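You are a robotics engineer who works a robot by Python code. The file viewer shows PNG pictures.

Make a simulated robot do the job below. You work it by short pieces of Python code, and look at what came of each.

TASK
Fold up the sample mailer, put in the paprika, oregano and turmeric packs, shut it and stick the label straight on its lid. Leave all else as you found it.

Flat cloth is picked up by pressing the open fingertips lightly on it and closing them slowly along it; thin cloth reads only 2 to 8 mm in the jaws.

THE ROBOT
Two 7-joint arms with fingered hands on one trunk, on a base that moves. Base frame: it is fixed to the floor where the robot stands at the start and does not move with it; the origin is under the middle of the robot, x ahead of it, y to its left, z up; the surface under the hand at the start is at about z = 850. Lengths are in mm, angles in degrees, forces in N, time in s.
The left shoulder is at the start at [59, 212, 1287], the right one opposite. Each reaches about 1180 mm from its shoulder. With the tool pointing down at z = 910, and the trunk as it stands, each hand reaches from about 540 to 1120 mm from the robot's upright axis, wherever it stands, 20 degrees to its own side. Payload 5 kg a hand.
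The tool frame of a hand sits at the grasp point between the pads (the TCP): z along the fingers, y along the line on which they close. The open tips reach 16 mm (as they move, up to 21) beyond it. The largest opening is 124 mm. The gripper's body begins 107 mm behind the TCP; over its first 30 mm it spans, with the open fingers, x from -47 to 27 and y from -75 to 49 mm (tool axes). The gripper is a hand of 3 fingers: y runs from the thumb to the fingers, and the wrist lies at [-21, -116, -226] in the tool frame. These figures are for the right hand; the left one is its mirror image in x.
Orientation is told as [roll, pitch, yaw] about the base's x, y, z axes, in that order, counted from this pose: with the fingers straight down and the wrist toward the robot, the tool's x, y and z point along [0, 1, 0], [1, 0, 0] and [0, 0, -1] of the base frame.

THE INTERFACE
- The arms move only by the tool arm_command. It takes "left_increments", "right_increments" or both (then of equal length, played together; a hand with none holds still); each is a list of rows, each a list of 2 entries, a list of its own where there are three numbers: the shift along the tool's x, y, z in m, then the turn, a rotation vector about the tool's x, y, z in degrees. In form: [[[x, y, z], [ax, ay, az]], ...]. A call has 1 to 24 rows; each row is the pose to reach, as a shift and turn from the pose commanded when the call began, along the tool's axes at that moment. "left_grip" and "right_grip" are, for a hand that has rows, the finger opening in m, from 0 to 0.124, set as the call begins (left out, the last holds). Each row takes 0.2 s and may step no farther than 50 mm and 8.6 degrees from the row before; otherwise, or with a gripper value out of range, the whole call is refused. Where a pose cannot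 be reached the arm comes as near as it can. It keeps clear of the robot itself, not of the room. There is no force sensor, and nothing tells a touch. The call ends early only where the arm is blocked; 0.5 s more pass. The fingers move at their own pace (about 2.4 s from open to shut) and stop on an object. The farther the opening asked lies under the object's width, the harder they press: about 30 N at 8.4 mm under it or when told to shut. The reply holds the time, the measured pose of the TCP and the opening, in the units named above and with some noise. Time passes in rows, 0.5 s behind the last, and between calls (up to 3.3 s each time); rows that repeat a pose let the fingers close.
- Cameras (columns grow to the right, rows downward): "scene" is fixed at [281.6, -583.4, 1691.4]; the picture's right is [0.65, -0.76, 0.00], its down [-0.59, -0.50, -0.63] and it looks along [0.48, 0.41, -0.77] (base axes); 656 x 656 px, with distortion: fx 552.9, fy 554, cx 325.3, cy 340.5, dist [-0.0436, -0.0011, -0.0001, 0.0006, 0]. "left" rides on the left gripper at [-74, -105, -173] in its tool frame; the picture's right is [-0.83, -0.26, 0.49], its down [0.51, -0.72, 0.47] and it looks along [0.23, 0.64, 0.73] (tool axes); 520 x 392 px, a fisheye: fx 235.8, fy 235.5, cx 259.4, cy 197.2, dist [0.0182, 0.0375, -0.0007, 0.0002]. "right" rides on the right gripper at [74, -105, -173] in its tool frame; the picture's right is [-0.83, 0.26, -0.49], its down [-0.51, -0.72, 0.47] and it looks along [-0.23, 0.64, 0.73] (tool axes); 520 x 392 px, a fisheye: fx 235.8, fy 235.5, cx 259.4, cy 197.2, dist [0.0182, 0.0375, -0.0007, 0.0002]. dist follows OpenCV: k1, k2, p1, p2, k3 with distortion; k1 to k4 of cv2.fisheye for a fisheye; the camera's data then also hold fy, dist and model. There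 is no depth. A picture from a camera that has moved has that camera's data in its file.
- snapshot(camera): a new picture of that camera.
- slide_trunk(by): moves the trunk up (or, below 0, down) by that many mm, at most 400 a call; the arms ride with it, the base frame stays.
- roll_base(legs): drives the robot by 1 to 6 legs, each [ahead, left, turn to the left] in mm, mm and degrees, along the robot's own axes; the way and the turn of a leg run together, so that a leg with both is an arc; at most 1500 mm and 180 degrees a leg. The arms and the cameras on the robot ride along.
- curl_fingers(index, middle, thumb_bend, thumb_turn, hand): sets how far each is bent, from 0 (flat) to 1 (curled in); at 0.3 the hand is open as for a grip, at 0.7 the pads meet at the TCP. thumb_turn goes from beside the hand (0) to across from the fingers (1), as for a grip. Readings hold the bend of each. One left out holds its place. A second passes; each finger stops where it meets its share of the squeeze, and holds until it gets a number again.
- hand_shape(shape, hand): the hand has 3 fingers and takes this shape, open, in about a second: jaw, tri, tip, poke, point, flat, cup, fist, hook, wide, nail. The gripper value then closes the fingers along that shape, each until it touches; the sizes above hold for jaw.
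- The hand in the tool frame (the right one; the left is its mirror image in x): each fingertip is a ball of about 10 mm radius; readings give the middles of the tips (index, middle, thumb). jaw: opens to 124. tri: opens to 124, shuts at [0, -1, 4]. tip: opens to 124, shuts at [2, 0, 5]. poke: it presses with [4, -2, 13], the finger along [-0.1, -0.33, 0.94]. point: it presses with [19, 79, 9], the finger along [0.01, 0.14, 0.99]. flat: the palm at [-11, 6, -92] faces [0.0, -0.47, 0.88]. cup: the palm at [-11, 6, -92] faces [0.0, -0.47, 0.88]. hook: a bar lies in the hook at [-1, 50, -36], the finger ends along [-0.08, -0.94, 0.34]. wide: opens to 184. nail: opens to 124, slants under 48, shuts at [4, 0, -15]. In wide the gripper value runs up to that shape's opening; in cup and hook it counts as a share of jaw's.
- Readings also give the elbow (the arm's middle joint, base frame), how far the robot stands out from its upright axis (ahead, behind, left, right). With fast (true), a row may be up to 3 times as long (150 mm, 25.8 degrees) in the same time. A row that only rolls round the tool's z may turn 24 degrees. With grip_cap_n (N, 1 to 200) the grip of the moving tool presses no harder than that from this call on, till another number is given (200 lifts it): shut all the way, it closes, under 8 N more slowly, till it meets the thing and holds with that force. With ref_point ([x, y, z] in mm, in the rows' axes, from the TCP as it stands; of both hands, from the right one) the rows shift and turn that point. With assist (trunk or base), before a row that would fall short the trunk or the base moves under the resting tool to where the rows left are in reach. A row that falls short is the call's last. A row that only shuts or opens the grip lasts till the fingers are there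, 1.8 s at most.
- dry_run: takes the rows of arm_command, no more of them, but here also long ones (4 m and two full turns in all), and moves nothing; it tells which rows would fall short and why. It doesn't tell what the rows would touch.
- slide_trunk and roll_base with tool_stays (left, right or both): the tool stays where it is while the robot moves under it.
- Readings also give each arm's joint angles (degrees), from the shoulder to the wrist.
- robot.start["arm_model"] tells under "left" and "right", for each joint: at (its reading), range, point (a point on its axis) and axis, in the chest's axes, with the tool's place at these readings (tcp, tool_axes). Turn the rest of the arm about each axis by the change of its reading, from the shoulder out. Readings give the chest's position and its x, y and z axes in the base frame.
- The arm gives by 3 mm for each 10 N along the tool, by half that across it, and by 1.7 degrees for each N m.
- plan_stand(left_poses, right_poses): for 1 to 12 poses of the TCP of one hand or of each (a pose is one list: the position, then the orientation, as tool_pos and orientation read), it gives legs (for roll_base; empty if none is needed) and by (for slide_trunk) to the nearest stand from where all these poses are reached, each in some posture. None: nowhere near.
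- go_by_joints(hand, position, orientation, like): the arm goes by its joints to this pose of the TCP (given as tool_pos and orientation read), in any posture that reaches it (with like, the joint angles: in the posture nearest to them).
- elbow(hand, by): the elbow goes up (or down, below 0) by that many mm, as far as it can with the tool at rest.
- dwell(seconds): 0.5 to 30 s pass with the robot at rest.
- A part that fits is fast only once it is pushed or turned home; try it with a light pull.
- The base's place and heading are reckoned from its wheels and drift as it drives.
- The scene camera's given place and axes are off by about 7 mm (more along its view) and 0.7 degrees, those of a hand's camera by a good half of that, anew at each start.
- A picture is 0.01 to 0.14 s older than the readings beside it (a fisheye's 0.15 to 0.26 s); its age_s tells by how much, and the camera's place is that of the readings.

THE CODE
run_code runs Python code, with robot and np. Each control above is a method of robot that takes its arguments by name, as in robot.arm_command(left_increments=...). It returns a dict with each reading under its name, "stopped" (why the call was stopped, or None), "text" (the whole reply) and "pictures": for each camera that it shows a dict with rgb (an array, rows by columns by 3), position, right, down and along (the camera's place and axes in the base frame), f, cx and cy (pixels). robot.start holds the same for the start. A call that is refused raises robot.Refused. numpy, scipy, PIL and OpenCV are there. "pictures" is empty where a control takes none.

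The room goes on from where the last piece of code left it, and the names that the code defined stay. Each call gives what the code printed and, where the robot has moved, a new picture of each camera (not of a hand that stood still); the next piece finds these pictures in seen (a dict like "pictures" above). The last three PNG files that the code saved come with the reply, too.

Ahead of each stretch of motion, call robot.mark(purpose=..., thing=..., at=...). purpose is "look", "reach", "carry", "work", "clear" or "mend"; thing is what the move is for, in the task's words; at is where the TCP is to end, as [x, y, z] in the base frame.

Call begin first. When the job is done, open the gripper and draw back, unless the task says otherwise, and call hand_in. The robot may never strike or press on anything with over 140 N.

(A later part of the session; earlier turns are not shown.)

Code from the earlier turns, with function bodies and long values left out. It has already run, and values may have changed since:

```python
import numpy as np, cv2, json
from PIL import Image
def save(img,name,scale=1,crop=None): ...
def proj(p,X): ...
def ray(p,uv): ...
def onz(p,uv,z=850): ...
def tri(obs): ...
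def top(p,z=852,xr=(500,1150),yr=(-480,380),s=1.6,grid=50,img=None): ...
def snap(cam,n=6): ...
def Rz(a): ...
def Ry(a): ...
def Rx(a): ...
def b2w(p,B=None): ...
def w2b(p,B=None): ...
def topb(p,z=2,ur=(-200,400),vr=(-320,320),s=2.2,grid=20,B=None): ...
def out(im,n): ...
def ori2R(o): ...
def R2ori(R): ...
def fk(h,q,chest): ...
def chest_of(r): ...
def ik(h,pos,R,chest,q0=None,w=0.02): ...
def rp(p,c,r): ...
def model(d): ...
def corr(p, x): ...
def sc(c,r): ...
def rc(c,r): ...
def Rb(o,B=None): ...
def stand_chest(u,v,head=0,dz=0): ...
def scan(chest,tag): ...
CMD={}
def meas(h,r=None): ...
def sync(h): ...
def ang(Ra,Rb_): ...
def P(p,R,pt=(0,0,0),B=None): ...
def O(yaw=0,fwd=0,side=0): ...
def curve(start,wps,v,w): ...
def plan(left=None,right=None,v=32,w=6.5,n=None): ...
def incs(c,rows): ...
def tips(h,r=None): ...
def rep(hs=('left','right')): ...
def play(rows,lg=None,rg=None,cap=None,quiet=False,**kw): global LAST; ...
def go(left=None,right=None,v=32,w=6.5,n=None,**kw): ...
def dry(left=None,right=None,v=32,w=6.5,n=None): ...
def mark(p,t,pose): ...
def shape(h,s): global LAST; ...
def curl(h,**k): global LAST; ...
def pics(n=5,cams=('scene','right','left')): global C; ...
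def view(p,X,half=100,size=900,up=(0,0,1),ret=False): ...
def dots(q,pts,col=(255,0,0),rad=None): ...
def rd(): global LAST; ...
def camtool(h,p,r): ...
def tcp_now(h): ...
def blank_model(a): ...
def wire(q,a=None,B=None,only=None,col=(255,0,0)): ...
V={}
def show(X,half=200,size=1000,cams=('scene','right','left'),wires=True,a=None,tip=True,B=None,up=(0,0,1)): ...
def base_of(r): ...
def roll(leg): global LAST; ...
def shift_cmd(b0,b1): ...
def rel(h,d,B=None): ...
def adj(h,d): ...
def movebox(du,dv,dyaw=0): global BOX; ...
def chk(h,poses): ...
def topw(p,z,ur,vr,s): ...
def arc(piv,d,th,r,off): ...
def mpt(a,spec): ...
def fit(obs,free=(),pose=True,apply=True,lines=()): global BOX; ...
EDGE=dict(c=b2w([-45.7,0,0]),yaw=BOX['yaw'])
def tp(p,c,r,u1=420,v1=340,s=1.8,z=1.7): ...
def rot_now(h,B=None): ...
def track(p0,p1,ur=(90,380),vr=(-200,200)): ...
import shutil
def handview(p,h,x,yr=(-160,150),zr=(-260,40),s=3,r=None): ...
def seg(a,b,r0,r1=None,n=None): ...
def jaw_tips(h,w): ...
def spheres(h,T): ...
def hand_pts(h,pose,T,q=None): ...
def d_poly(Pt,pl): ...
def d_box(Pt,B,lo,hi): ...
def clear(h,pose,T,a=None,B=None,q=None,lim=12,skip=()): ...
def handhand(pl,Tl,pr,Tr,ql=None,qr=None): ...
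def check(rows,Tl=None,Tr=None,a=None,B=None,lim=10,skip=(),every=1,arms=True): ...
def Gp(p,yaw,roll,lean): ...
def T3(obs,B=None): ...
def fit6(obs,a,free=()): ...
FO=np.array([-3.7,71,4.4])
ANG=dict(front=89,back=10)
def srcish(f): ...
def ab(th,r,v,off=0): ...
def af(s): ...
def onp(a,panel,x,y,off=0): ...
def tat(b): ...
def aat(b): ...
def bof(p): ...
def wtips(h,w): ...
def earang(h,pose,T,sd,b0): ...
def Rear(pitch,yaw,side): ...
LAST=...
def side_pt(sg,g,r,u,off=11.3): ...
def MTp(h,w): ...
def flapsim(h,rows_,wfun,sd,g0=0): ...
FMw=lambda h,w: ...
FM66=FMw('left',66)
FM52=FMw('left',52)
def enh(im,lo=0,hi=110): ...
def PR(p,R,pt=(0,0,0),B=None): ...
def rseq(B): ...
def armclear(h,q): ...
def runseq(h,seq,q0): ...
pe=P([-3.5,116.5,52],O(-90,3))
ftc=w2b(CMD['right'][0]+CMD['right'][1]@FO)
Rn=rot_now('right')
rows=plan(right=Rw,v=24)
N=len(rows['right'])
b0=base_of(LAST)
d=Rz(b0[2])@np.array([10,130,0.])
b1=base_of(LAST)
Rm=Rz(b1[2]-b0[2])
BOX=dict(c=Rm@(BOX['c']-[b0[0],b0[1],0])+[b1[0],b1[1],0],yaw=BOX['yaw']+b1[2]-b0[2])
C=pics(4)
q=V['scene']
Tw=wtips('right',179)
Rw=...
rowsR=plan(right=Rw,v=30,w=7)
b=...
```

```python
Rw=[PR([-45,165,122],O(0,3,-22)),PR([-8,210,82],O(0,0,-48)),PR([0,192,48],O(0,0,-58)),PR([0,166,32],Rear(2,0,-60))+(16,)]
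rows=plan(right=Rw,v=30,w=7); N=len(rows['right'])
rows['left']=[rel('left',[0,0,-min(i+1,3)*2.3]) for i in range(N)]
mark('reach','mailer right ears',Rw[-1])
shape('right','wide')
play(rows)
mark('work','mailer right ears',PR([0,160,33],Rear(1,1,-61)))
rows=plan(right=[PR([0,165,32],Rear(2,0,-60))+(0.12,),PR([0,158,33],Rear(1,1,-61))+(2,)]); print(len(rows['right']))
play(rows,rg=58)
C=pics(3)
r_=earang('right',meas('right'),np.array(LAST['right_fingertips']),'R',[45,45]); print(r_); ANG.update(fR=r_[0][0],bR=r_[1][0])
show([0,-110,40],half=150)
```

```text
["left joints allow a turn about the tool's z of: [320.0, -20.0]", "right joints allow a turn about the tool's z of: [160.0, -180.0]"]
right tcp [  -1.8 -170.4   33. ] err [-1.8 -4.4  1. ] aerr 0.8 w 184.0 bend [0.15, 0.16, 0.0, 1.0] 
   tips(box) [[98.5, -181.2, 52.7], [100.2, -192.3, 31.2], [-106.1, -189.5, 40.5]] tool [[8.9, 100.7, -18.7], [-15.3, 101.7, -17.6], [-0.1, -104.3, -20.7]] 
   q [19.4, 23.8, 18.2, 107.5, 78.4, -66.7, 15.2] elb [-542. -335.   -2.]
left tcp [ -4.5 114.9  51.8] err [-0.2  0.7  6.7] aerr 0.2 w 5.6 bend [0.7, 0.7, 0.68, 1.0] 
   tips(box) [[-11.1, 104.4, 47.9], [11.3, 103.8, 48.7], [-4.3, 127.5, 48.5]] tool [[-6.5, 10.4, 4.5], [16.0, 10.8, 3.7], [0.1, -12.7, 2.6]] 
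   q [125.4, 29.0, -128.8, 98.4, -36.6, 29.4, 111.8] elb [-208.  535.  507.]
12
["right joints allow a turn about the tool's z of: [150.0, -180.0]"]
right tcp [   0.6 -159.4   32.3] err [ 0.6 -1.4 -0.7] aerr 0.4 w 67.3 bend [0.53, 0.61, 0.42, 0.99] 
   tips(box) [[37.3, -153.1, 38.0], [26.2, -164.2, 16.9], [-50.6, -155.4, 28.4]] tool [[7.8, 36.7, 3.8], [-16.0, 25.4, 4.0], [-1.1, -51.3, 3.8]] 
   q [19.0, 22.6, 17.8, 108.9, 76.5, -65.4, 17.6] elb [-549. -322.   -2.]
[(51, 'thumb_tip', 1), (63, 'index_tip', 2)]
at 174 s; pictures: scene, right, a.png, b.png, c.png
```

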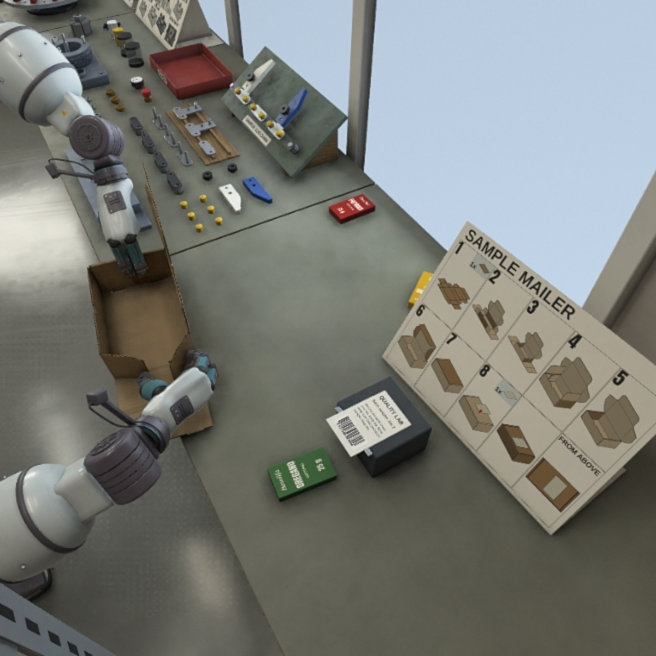

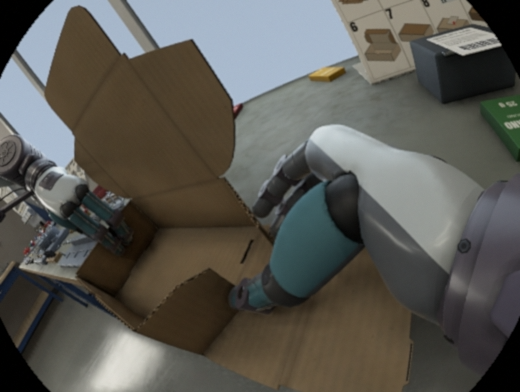

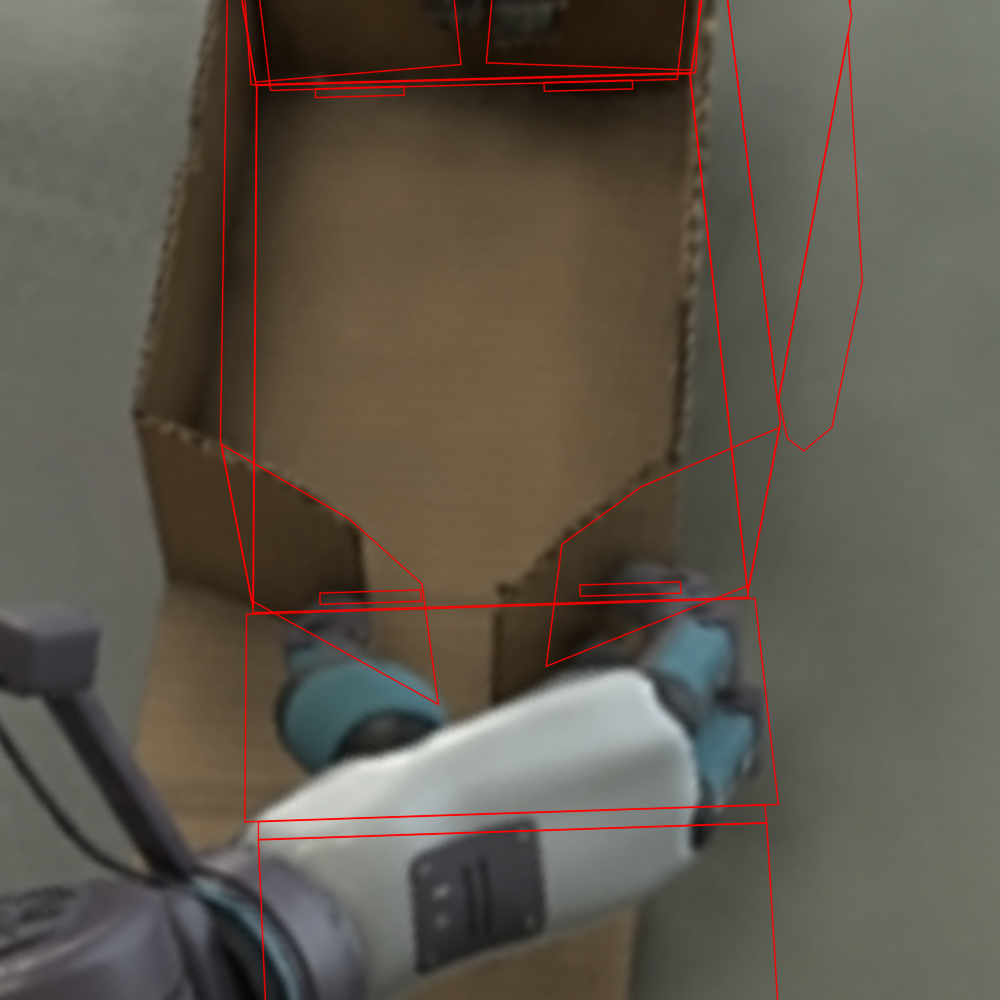

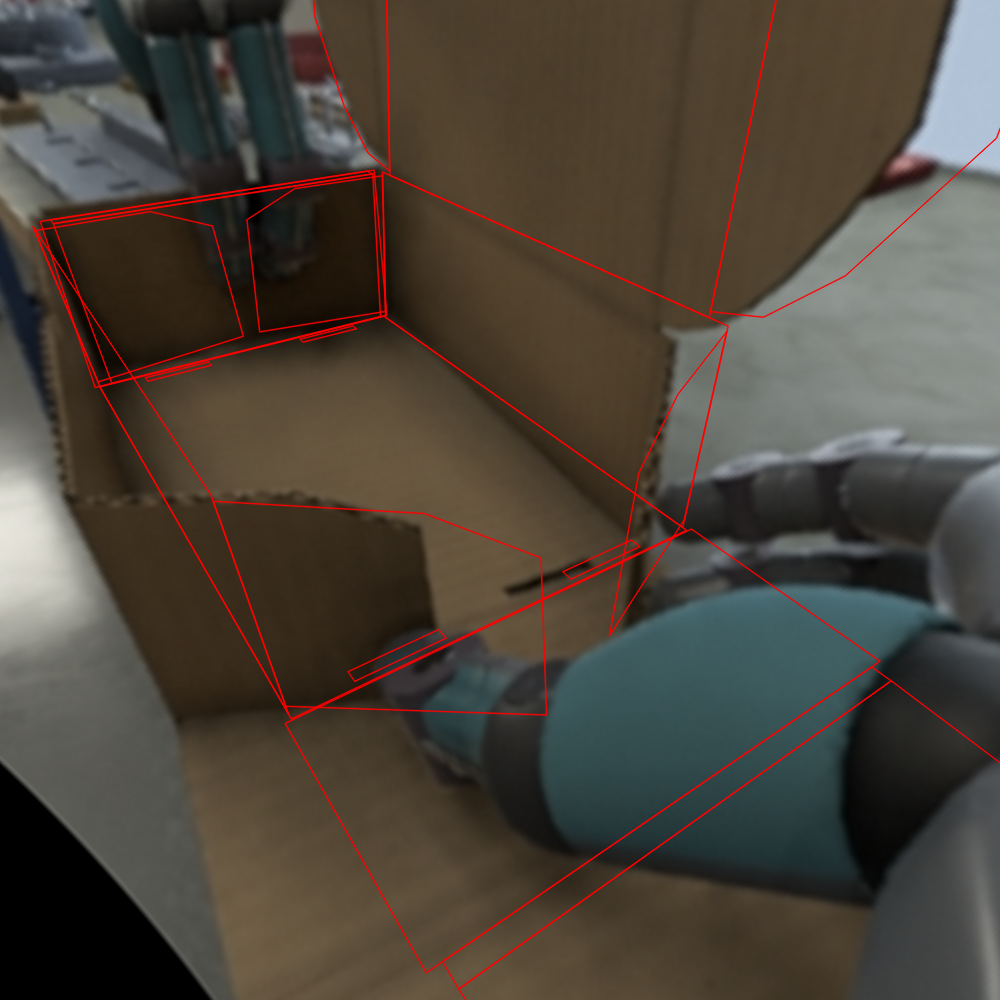

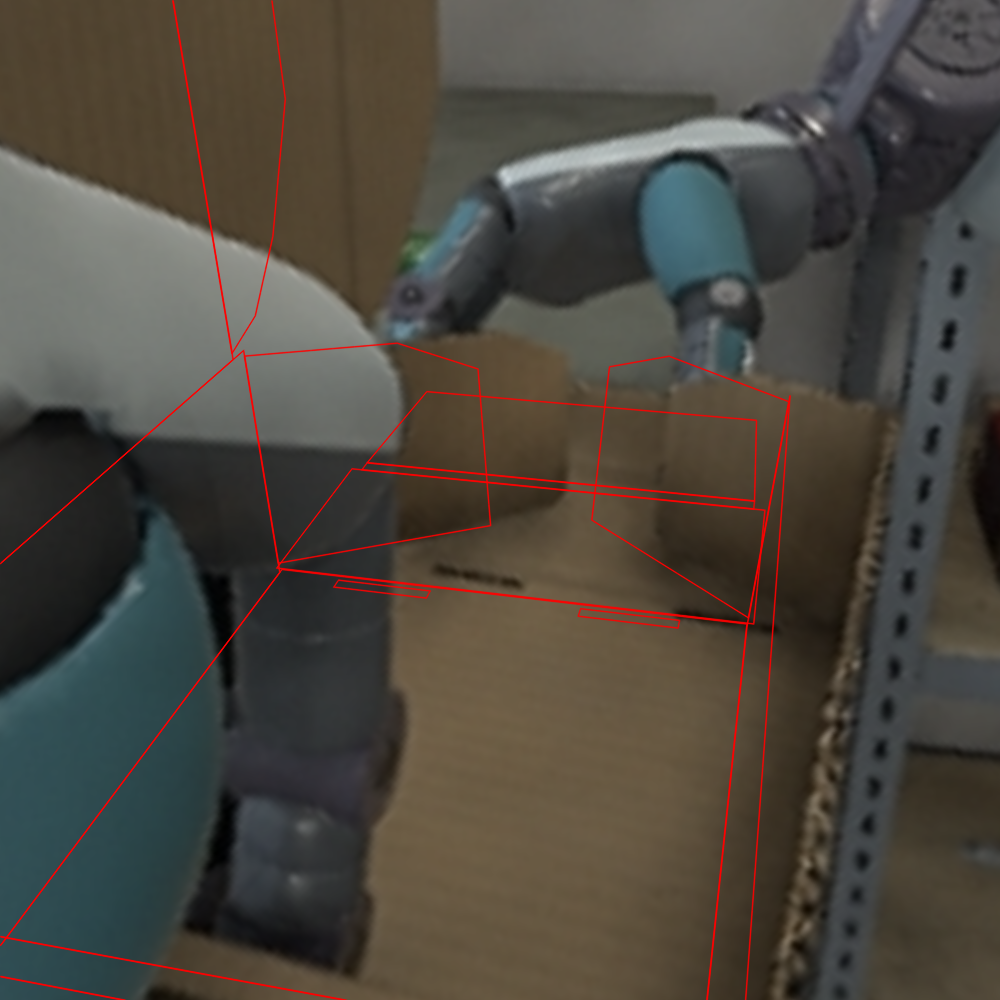

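```python
def pivot(dyaw,p=(-3.5,116.3)):
    global BOX
    w=b2w([p[0],p[1],0]); BOX=dict(c=w+Rz(dyaw)@(BOX['c']-w),yaw=BOX['yaw']+dyaw)
Vo=dict(V); pivot(-6); ANG.update(fR=55,bR=62)
fit([(Vo['right'],(548,578),('slotRa',)),(Vo['right'],(178,720),('oR',0)) if False else (Vo['right'],(178,722),('base',-77,-119)),(Vo['scene'],(168,583),('base',-77,-119)),(Vo['scene'],(138,412),('front',1)),(Vo['right'],(68,497),('front',1)),(Vo['right'],(672,335),('back',2)),(Vo['scene'],(679,457),('back',2)),
     (Vo['scene'],(358,535),('fR',2)),(Vo['right'],(420,528),('fR',2)),(Vo['scene'],(498,594),('bR',2)),(Vo['right'],(42,215),('oL',2)),(Vo['right'],(380,174),('oL',1))],free=('front','back','fR','bR'))
print(mpt(ANG,('front',1)),mpt(ANG,('back',2)),mpt(ANG,('oL',2)),mpt(ANG,('oL',1)))
print(w2b(tips('right')).round(1),w2b(tips('left')).round(1), R2ori(Rz(-BOX['yaw'])@CMD['right'][1]))
show([0,-110,40],half=150,cams=('scene','right'))
```

```text
move [-8.7 -8.9  5.8] {'front': np.float64(82.1), 'back': np.float64(90.2), 'fR': np.float64(71.6), 'bR': np.float64(54.3)} res [  8.   17.6  15.6  15.1  12.7   6.7   3.9   3.2   6.6   3.3 133.4 160. ] []
[ -86.57849009 -117.           77.77274677] [  75.76857643 -117.           78.49965358] [ 78.  119.5  79.2] [-78.  119.5  79.2]
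[[  59.7 -145.2   38. ]
 [  48.6 -156.3   16.9]
 [ -28.2 -147.8   28.4]] [[ 10.5 111.1  46.8]
 [ 31.7 109.5  46.6]
 [ 18.4 135.1  46.2]] [61.         -1.         -0.75813787]
at 174 s; pictures: a.png, b.png
```

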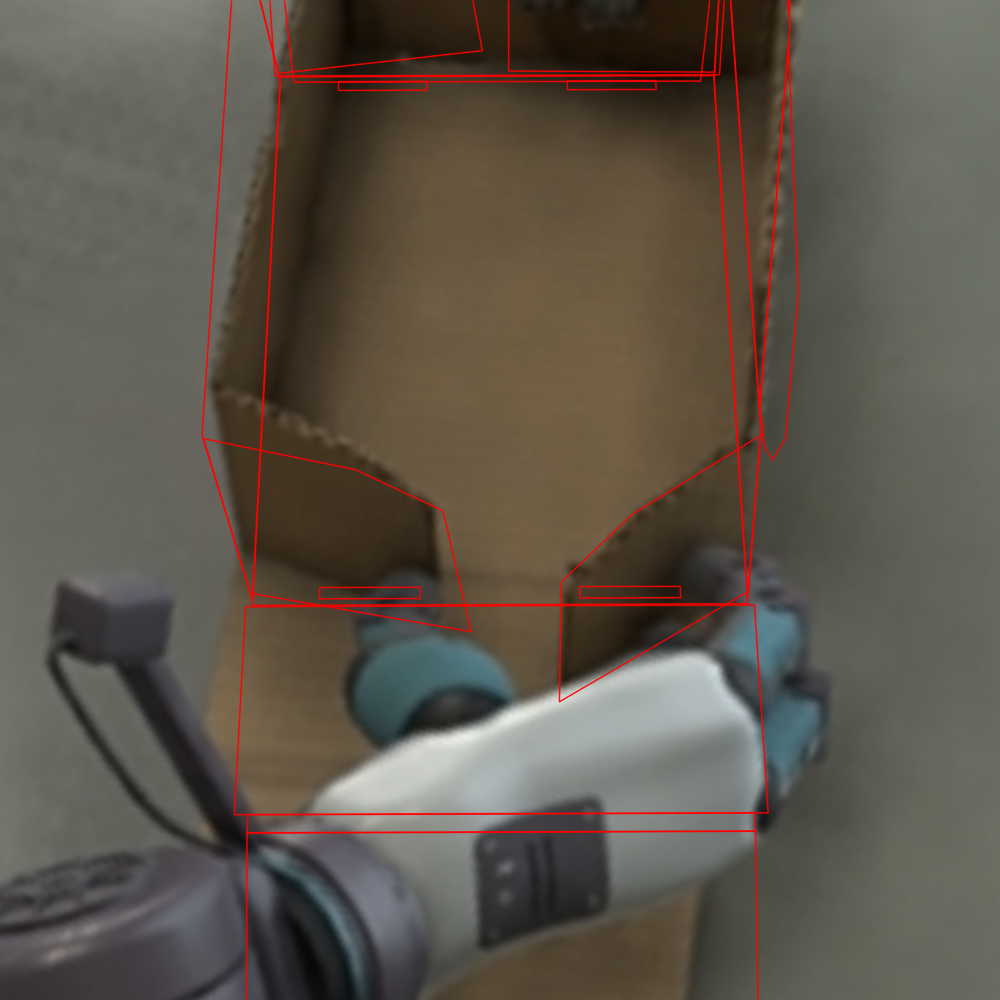

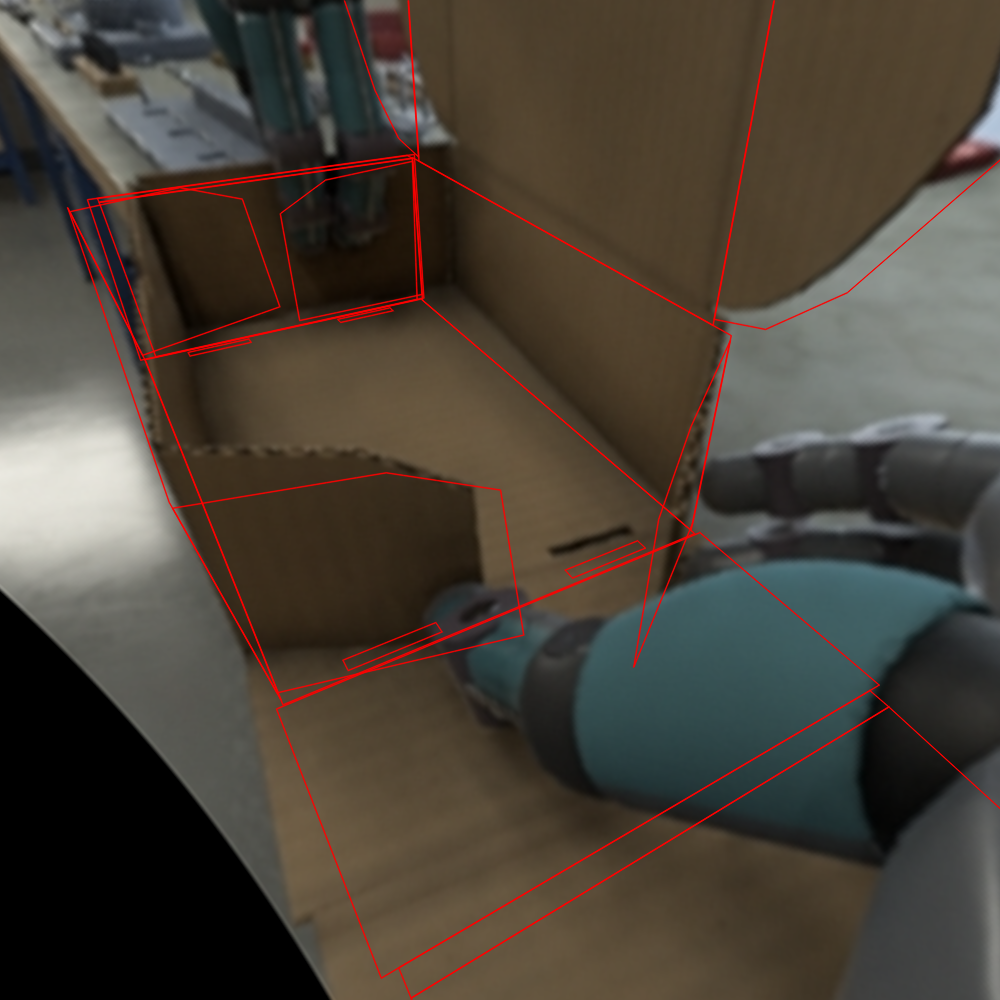

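```python
fit([(Vo['right'],(548,578),('slotRa',)),(Vo['right'],(178,722),('base',-77,-119)),(Vo['scene'],(168,583),('base',-77,-119)),(Vo['scene'],(138,412),('front',1)),(Vo['right'],(68,497),('front',1)),(Vo['right'],(672,335),('back',2)),(Vo['scene'],(679,457),('back',2)),
     (Vo['scene'],(358,535),('fR',2)),(Vo['right'],(420,528),('fR',2)),(Vo['scene'],(498,594),('bR',2)),(Vo['right'],(42,215),('oL',1)),(Vo['right'],(380,174),('oL',2))],free=('front','back','fR','bR'))
print(w2b(tips('right')).round(1),w2b(tips('left')).round(1), R2ori(Rz(-BOX['yaw'])@CMD['right'][1]))
show([0,-110,40],half=150,cams=('scene','right'))
```

```text
move [ 9.9 11.2 -6.2] {'front': np.float64(86.1), 'back': np.float64(87.9), 'fR': np.float64(65.4), 'bR': np.float64(44.9)} res [2.9 2.6 0.4 1.2 2.3 5.  5.9 2.5 1.7 1.1 0.7 1.3] []
[[  66.5 -150.    38. ]
 [  56.7 -162.3   16.9]
 [ -20.6 -162.2   28.4]] [[-10.3  99.4  46.8]
 [ 10.9 100.1  46.6]
 [ -5.  124.1  46.2]] [61.         -1.          5.48710615]
at 174 s; pictures: a.png, b.png
```

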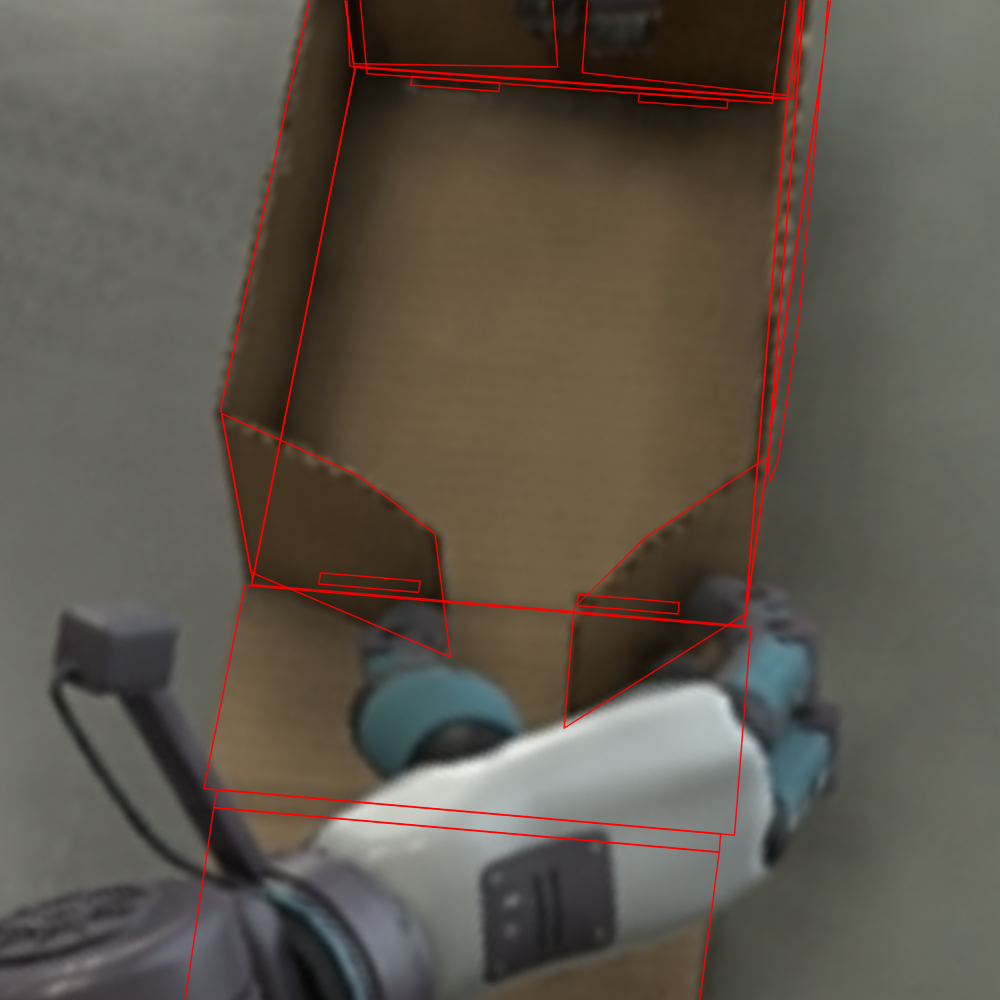

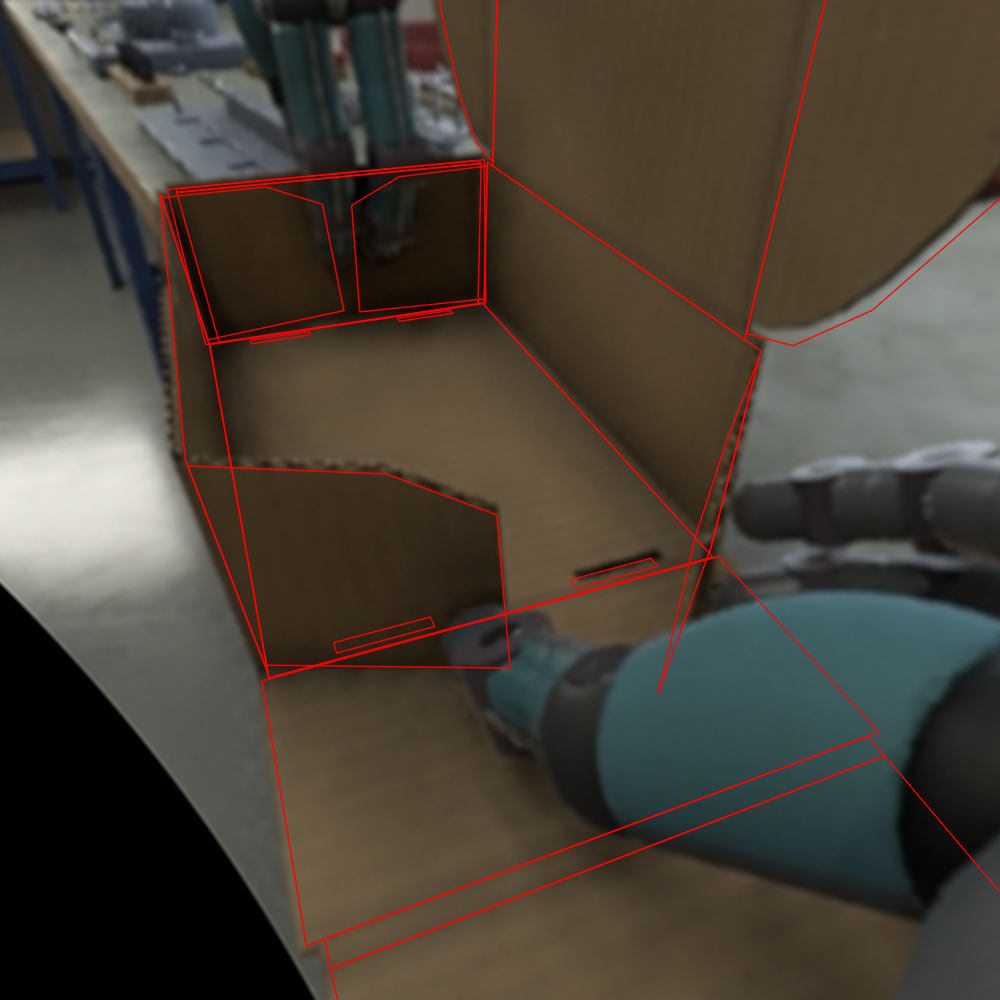

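```python
T_=jaw_tips('left',74); mid=(T_[0]+T_[2])/2; ReR=Rear(0,2.5,-62)
Rw=[PR([8,158,33],Rear(0,0,-62),mid)+(6,),PR([0,152,33],ReR,mid)+(4,),PR([0,122,34],ReR,mid)+(8,)]
rows=plan(right=Rw); N=len(rows['right']); print(N)
rows['left']=[rel('left',[0,0,-min(i+1,2)*1.5]) for i in range(N)]
mark('work','mailer right ears',Rw[-1])
play(rows,rg=74)
C=pics(3)
r_=earang('right',meas('right'),np.array(LAST['right_fingertips']),'R',[80,80]); print(r_); ANG.update(fR=r_[0][0],bR=r_[1][0])
show([0,-110,40],half=150,cams=('scene','right'))
```

```text
11
["left joints allow a turn about the tool's z of: [330.0, -20.0]", "right joints allow a turn about the tool's z of: [140.0, -200.0]"]
right tcp [  -1.9 -129.5   30.4] err [-1.6 -1.5 -2. ] aerr 0.3 w 71.8 bend [0.48, 0.46, 0.47, 0.99] 
   tips(box) [[42.8, -123.8, 36.3], [44.7, -136.3, 14.6], [-49.3, -124.9, 28.9]] tool [[8.8, 44.4, 4.2], [-16.2, 46.9, 3.4], [-0.2, -47.6, 2.7]] 
   q [13.5, 16.7, 17.9, 117.8, 66.0, -60.7, 26.6] elb [-545. -351.  -18.]
left tcp [ -5.  110.1  50.4] err [ 0.1 -0.8  8.3] aerr 0.4 w 5.3 bend [0.7, 0.68, 0.68, 1.0] 
   tips(box) [[-11.2, 100.0, 47.2], [13.1, 99.5, 46.2], [-5.2, 123.6, 45.8]] tool [[-7.1, 9.2, 3.7], [17.0, 12.1, 4.9], [1.2, -13.7, 3.9]] 
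   q [125.3, 28.9, -128.7, 98.4, -36.7, 29.4, 111.7] elb [-255.  506.  507.]
[(100, 'thumb_tip', 1), (100, 'index_tip', 1)]
at 177 s; pictures: scene, right, a.png, b.png
```

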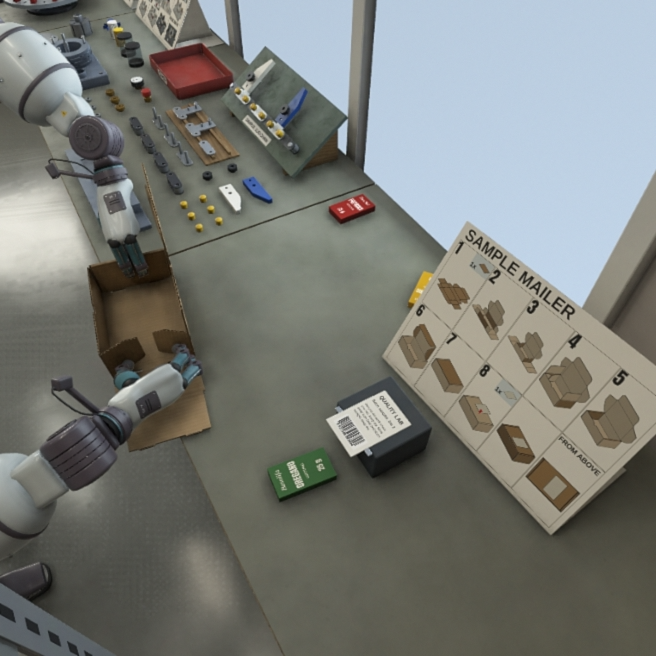

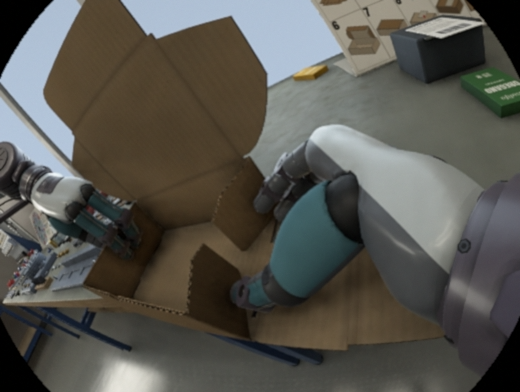

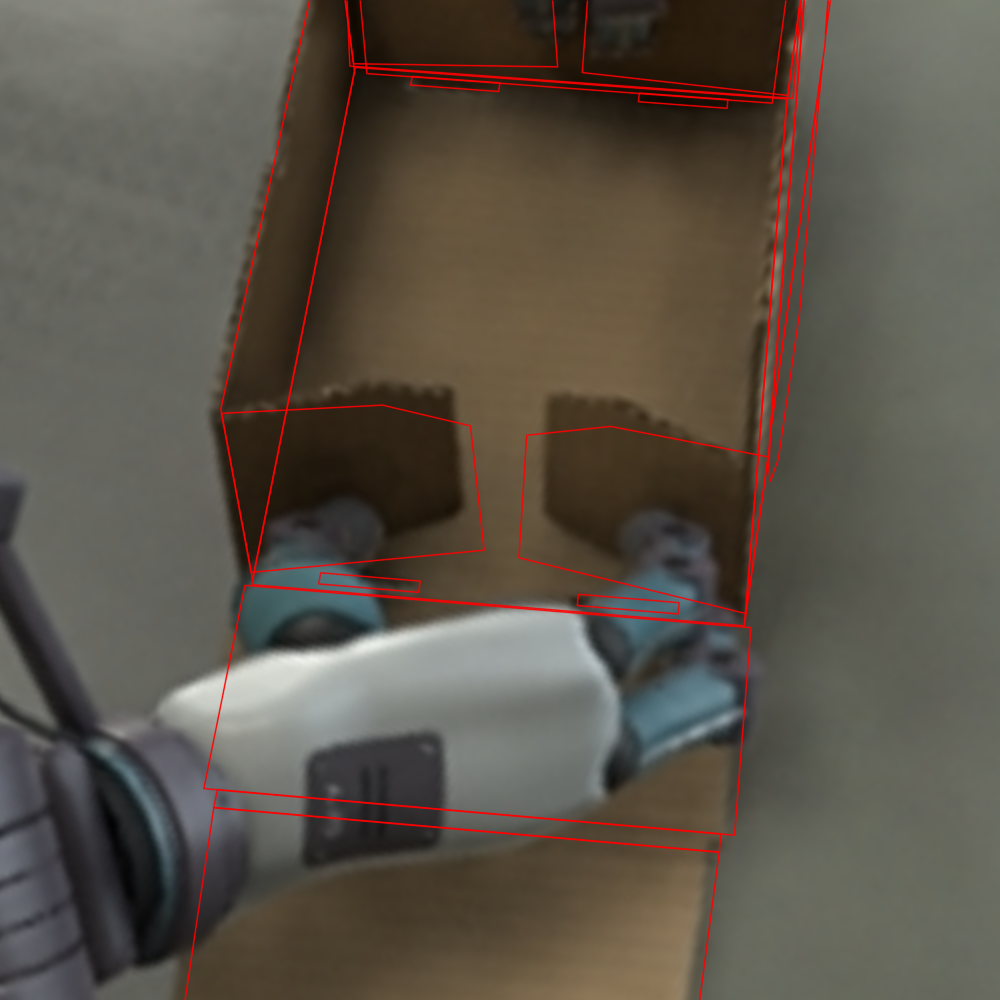

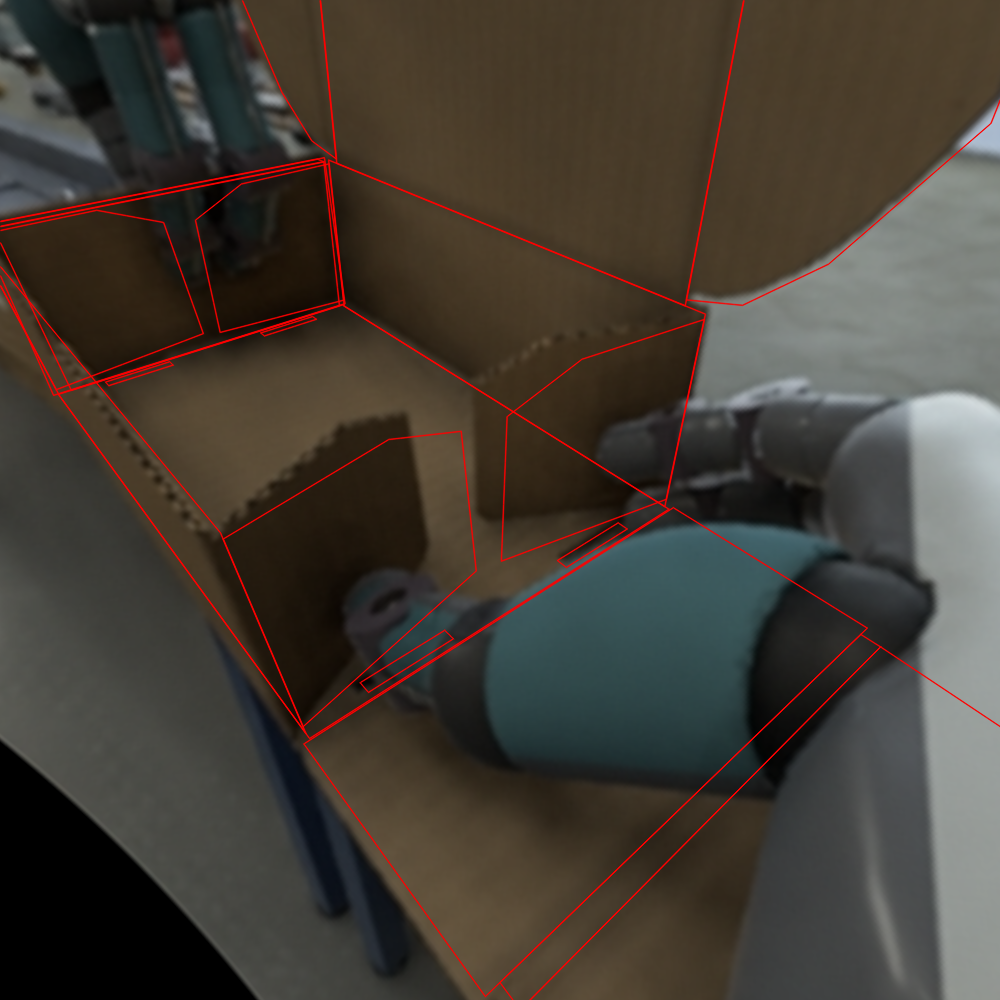

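```python
pe=rel('right',[1.0,16.5,1.5])
mark('work','mailer right ears',pe)
go(right=[pe],n=3)
C=pics(3); ANG.update(fR=134,bR=134)
show([0,-95,40],half=130,cams=('scene','right'))
```

```text
["right joints allow a turn about the tool's z of: [140.0, -200.0]"]
right tcp [   0.6 -112.5   33. ] err [-0.2 -1.  -0.9] aerr 0.3 w 74.9 bend [0.46, 0.46, 0.46, 0.99] 
   tips(box) [[48.1, -106.3, 38.4], [47.2, -119.4, 17.2], [-46.6, -106.4, 31.5]] tool [[8.7, 47.2, 5.0], [-16.2, 46.9, 3.4], [0.5, -47.4, 4.0]] 
   q [14.1, 15.9, 16.3, 118.3, 63.9, -60.3, 27.8] elb [-542. -346.  -23.]
at 178 s; pictures: scene, right, a.png, b.png
```

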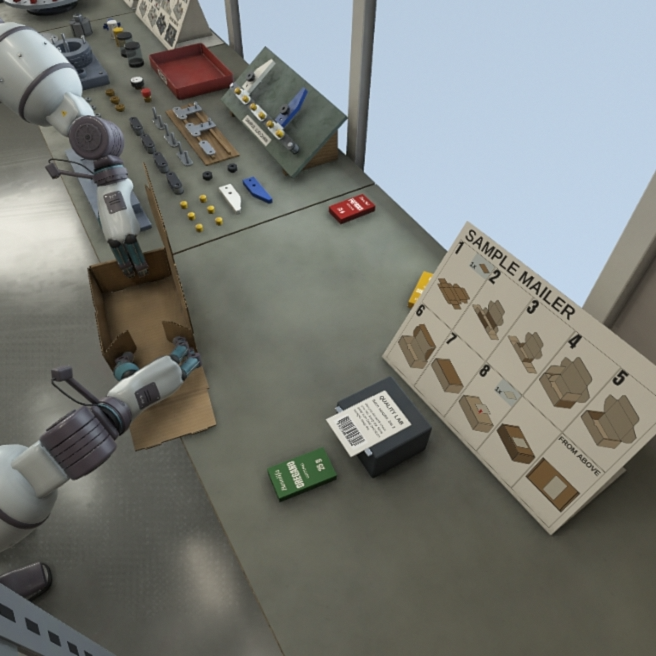

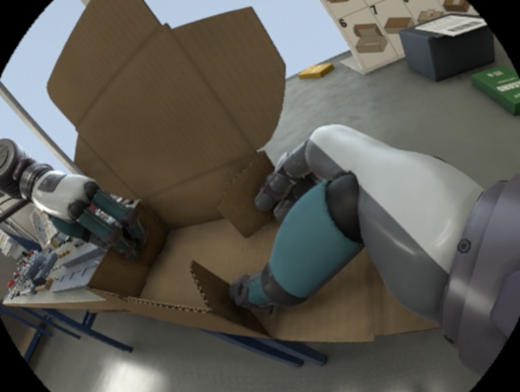

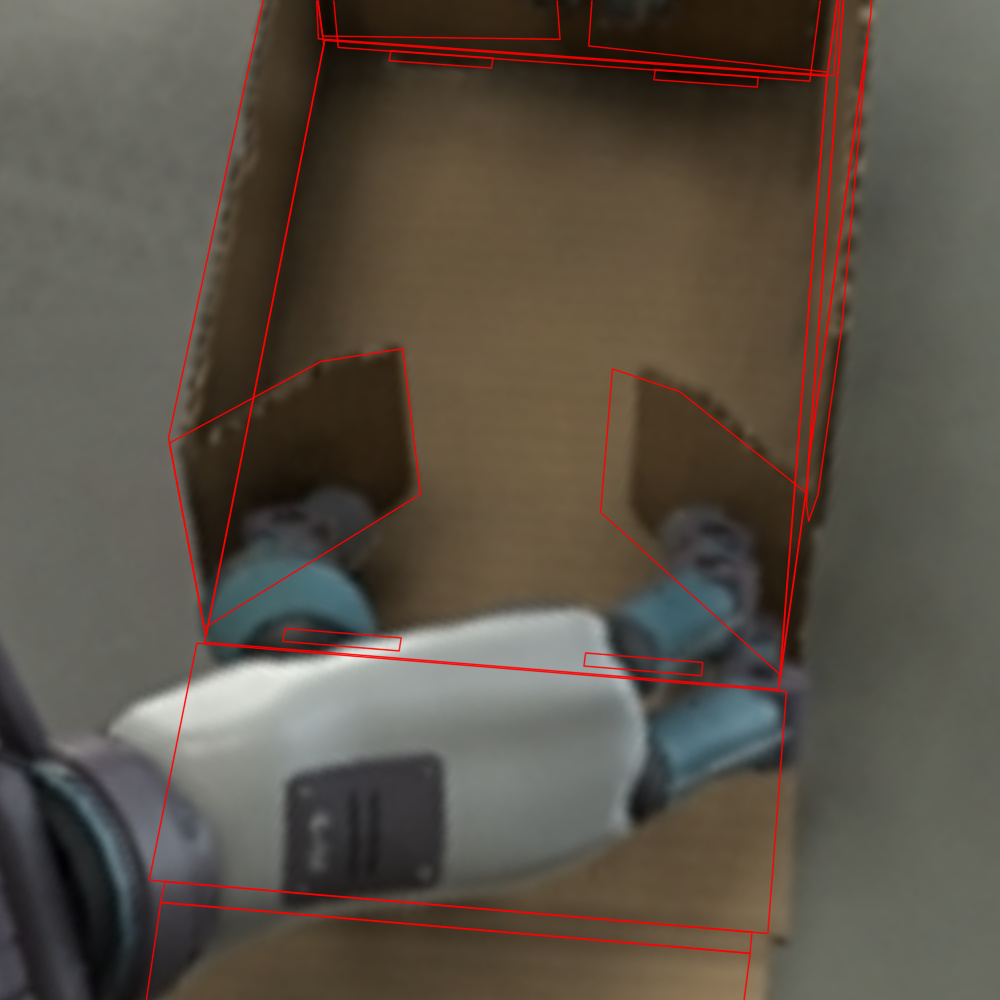

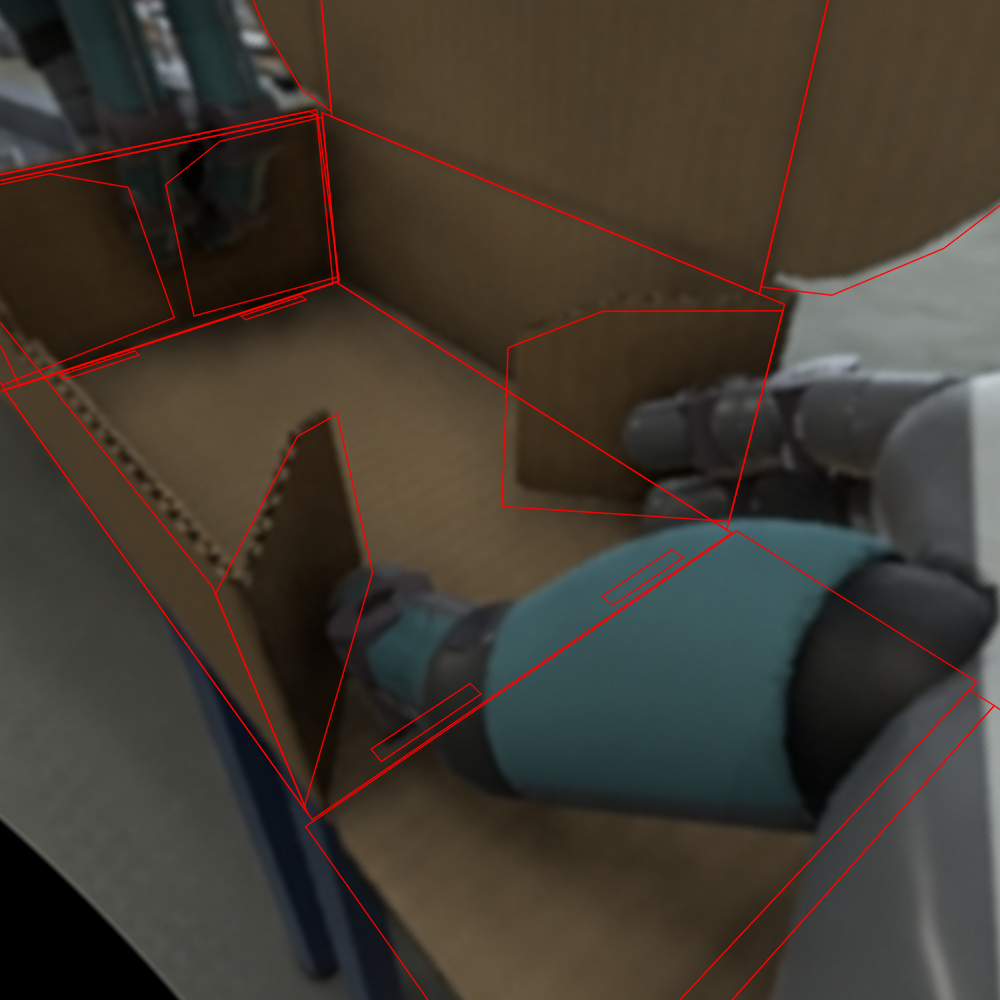

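```python
pivot(1.0); movebox(0,-4.5,0); ANG.update(fR=91,bR=91,front=86,back=86.5)
print('table edge in box', [w2b(b2w([0,v,0],EDGE)).round() for v in (-200,-100,0,200)]); print(w2b(tips('left')).round(1),w2b(tips('right')).round(1))
T_=jaw_tips('left',74); mid=(T_[0]+T_[2])/2
Rs=O(-52,70)
Rt=[PR([0,140,36],ReR,mid)+(16,),PR([-12,185,50],ReR,mid),PR([-85,222,60],Rx(-36)@O(-18,30),FM66),PR([-122,232,-5],Rx(-12)@O(-40,58),FM66),PR([-95,228,-48],Rs,FM66),PR([-36,212,-50],Rs,FM66)+(20,)]
rowsT=plan(right=Rt,v=30,w=7)
check(rowsT,Tr=jaw_tips('right',68),lim=12,skip=('fR','bR'))
keep=CMD['right']; CMD['right']=Rt[-1]
Ra=[PR([-35,213,-18],Rx(4)@O(-52,70),FM66),PR([-33,217,18],Rx(9)@O(-53,70),FM66),PR([-29,217,56],Rx(14)@O(-56,69),FM66),
    PR(side_pt(1,54,130,-22,15),Rx(15)@O(-65,64),FM66),PR(side_pt(1,72,138,-12,12.5),Rx(8)@O(-80,55),FM66),PR(side_pt(1,88,140,-5,11.5),O(-90,46),FM66)]
rowsA=plan(right=Ra,v=18,w=6); CMD['right']=keep
flapsim('right',rowsA['right'],lambda i:66,'R')
seq=[('t%d'%i,p[:2]) for i,p in enumerate(Rt)]+[('a%d'%i,p) for i,p in enumerate(Ra)]+[('c',PR([0,66.5,73],O(-90,24),FM52)),('pinch',PR([-3.5,120,38],O(-90,3)))]
for r_ in runseq('right',seq,LAST['right_joint angles']): print(r_)
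```

```text
table edge in box [array([   6., -282.,    0.]), array([  -8., -183.,    0.]), array([-23., -84.,   0.]), array([-51., 114.,   0.])]
[[-11.1 105.1  47.2]
 [ 13.2 104.1  46.2]
 [ -5.8 128.2  46.4]] [[  44.2 -102.7   38.4]
 [  43.1 -115.7   17.2]
 [ -50.4 -101.1   31.5]]
0  r:[(5, 'middle_tip', 'base'), (5, 'middle_tip', 'oR'), (8, 'middle', 'oR'), (9, 'middle_tip', 'table')]
1  r:[(5, 'middle_tip', 'oR'), (8, 'middle', 'oR'), (9, 'middle_tip', 'table'), (12, 'middle', 'table')]
2  r:[(6, 'middle_tip', 'oR'), (9, 'middle', 'oR'), (9, 'middle_tip', 'table')]
17  r:[(7, 'middle', 'iR')]
18  r:[(5, 'middle', 'iR'), (11, 'index', 'iR')]
19  r:[(5, 'middle', 'iR'), (9, 'index', 'iR')]
20 rows checked; q end {'right': [13.0, 4.0, 35.0, 89.0, 118.0, -79.0, -100.0]}
0 g 5 2 ('middle', 'i', [-47.0, -246.0, -3.0]) []
1 g 12 2 ('middle', 'i', [-46.0, -245.0, 13.0]) []
2 g 20 2 ('index', 'i', [-65.0, -228.0, 25.0]) []
3 g 28 2 ('index', 'i', [-64.0, -229.0, 43.0]) []
4 g 36 3 ('index', 'i', [-62.0, -230.0, 61.0]) []
5 g 42 2 ('index', 'i', [-59.0, -229.0, 80.0]) []
6 g 49 3 ('index', 'i', [-56.0, -226.0, 100.0]) []
7 g 55 3 ('index', 'i', [-41.0, -209.0, 102.0]) []
8 g 60 3 ('index', 'i', [-36.0, -205.0, 118.0]) []
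9 g 66 2 ('index', 'i', [-32.0, -194.0, 133.0]) []
10 g 73 3 ('index', 'i', [-27.0, -180.0, 145.0]) []
11 g 78 2 ('index', 'i', [-23.0, -166.0, 152.0]) []
12 g 84 4 ('index', 'i', [-20.0, -152.0, 157.0]) []
13 g 89 3 ('index_tip', 'i', [-17.0, -136.0, 141.0]) []
('t0', 0, 234, [14, 19, 19, 116, 70, -62, 25], [-603, -192, -14])
('t1', 0, 191, [12, 21, 24, 116, 75, -64, 23], [-617, -214, -4])
('t2', 0, 200, [-9, 6, 31, 132, 79, -43, -21], [-795, -108, 15])
('t3', 0, 194, [-1, -4, 40, 110, 116, -67, -87], [-746, -25, -14])
('t4', 0, 150, [7, 3, 38, 93, 120, -81, -100], [-674, -80, -31])
('t5', 0, 152, [13, 5, 35, 89, 118, -79, -100], [-625, -88, -38])
('a0', 0, 152, [12, 6, 35, 95, 115, -76, -96], [-635, -98, -35])
('a1', 0, 141, [11, 9, 35, 101, 112, -74, -92], [-640, -122, -30])
('a2', 0, 129, [11, 14, 34, 107, 109, -73, -85], [-635, -162, -21])
('a3', 0, 116, [14, 23, 30, 108, 107, -76, -75], [-602, -227, 1])
('a4', 0, 119, [23, 30, 22, 103, 111, -84, -68], [-529, -272, 27])
('a5', 0, 148, [31, 31, 14, 99, 113, -90, -67], [-472, -276, 41])
('c', 0, 167, [35, 34, 0, 106, 92, -86, -58], [-442, -286, 57])
('pinch', 0, 141, [41, 39, -10, 109, 78, -91, -50], [-413, -312, 88])
at 178 s; pictures: none, as the robot has not moved
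```

```python
FM74=FMw('left',74)
Rt=[PR([0,140,38],ReR,mid)+(16,),PR([-12,185,52],ReR,mid),PR([-85,222,62],Rx(-36)@O(-18,30),FM74),PR([-122,232,-5],Rx(-12)@O(-40,58),FM74),PR([-95,228,-48],Rs,FM74),PR([-36,210,-50],Rs,FM74)+(20,)]
dry(right=Rt,v=30,w=7)
rowsT=plan(right=Rt,v=30,w=7)
mark('reach','mailer right side wall',Rt[-1])
play(rowsT)
C=pics(3)
show([-10,-130,20],half=200,cams=('scene','left','right'))
```

```text
20 rows: every row is in reach
right fingertips at the last pose, as now bent (base frame): [[471.0, -9.0, 800.0], [480.0, -31.0, 800.0], [444.0, -29.0, 712.0]]
["right joints allow a turn about the tool's z of: [120.0, -100.0]"]
right tcp [ -52.6 -224.   -92.6] err [-1.   0.2 -0.1] aerr 0.3 w 75.5 bend [0.46, 0.46, 0.46, 1.0] 
   tips(box) [[-47.5, -202.3, -50.9], [-27.0, -217.6, -50.3], [-61.2, -232.4, -139.3]] tool [[9.5, 46.1, 4.7], [-16.1, 46.9, 5.2], [1.6, -47.9, 4.8]] 
   q [8.0, 12.8, 25.2, 88.7, 129.7, -70.0, -106.7] elb [-608. -322.  -22.]
at 183 s; pictures: scene, right, a.png, b.png, c.png
```

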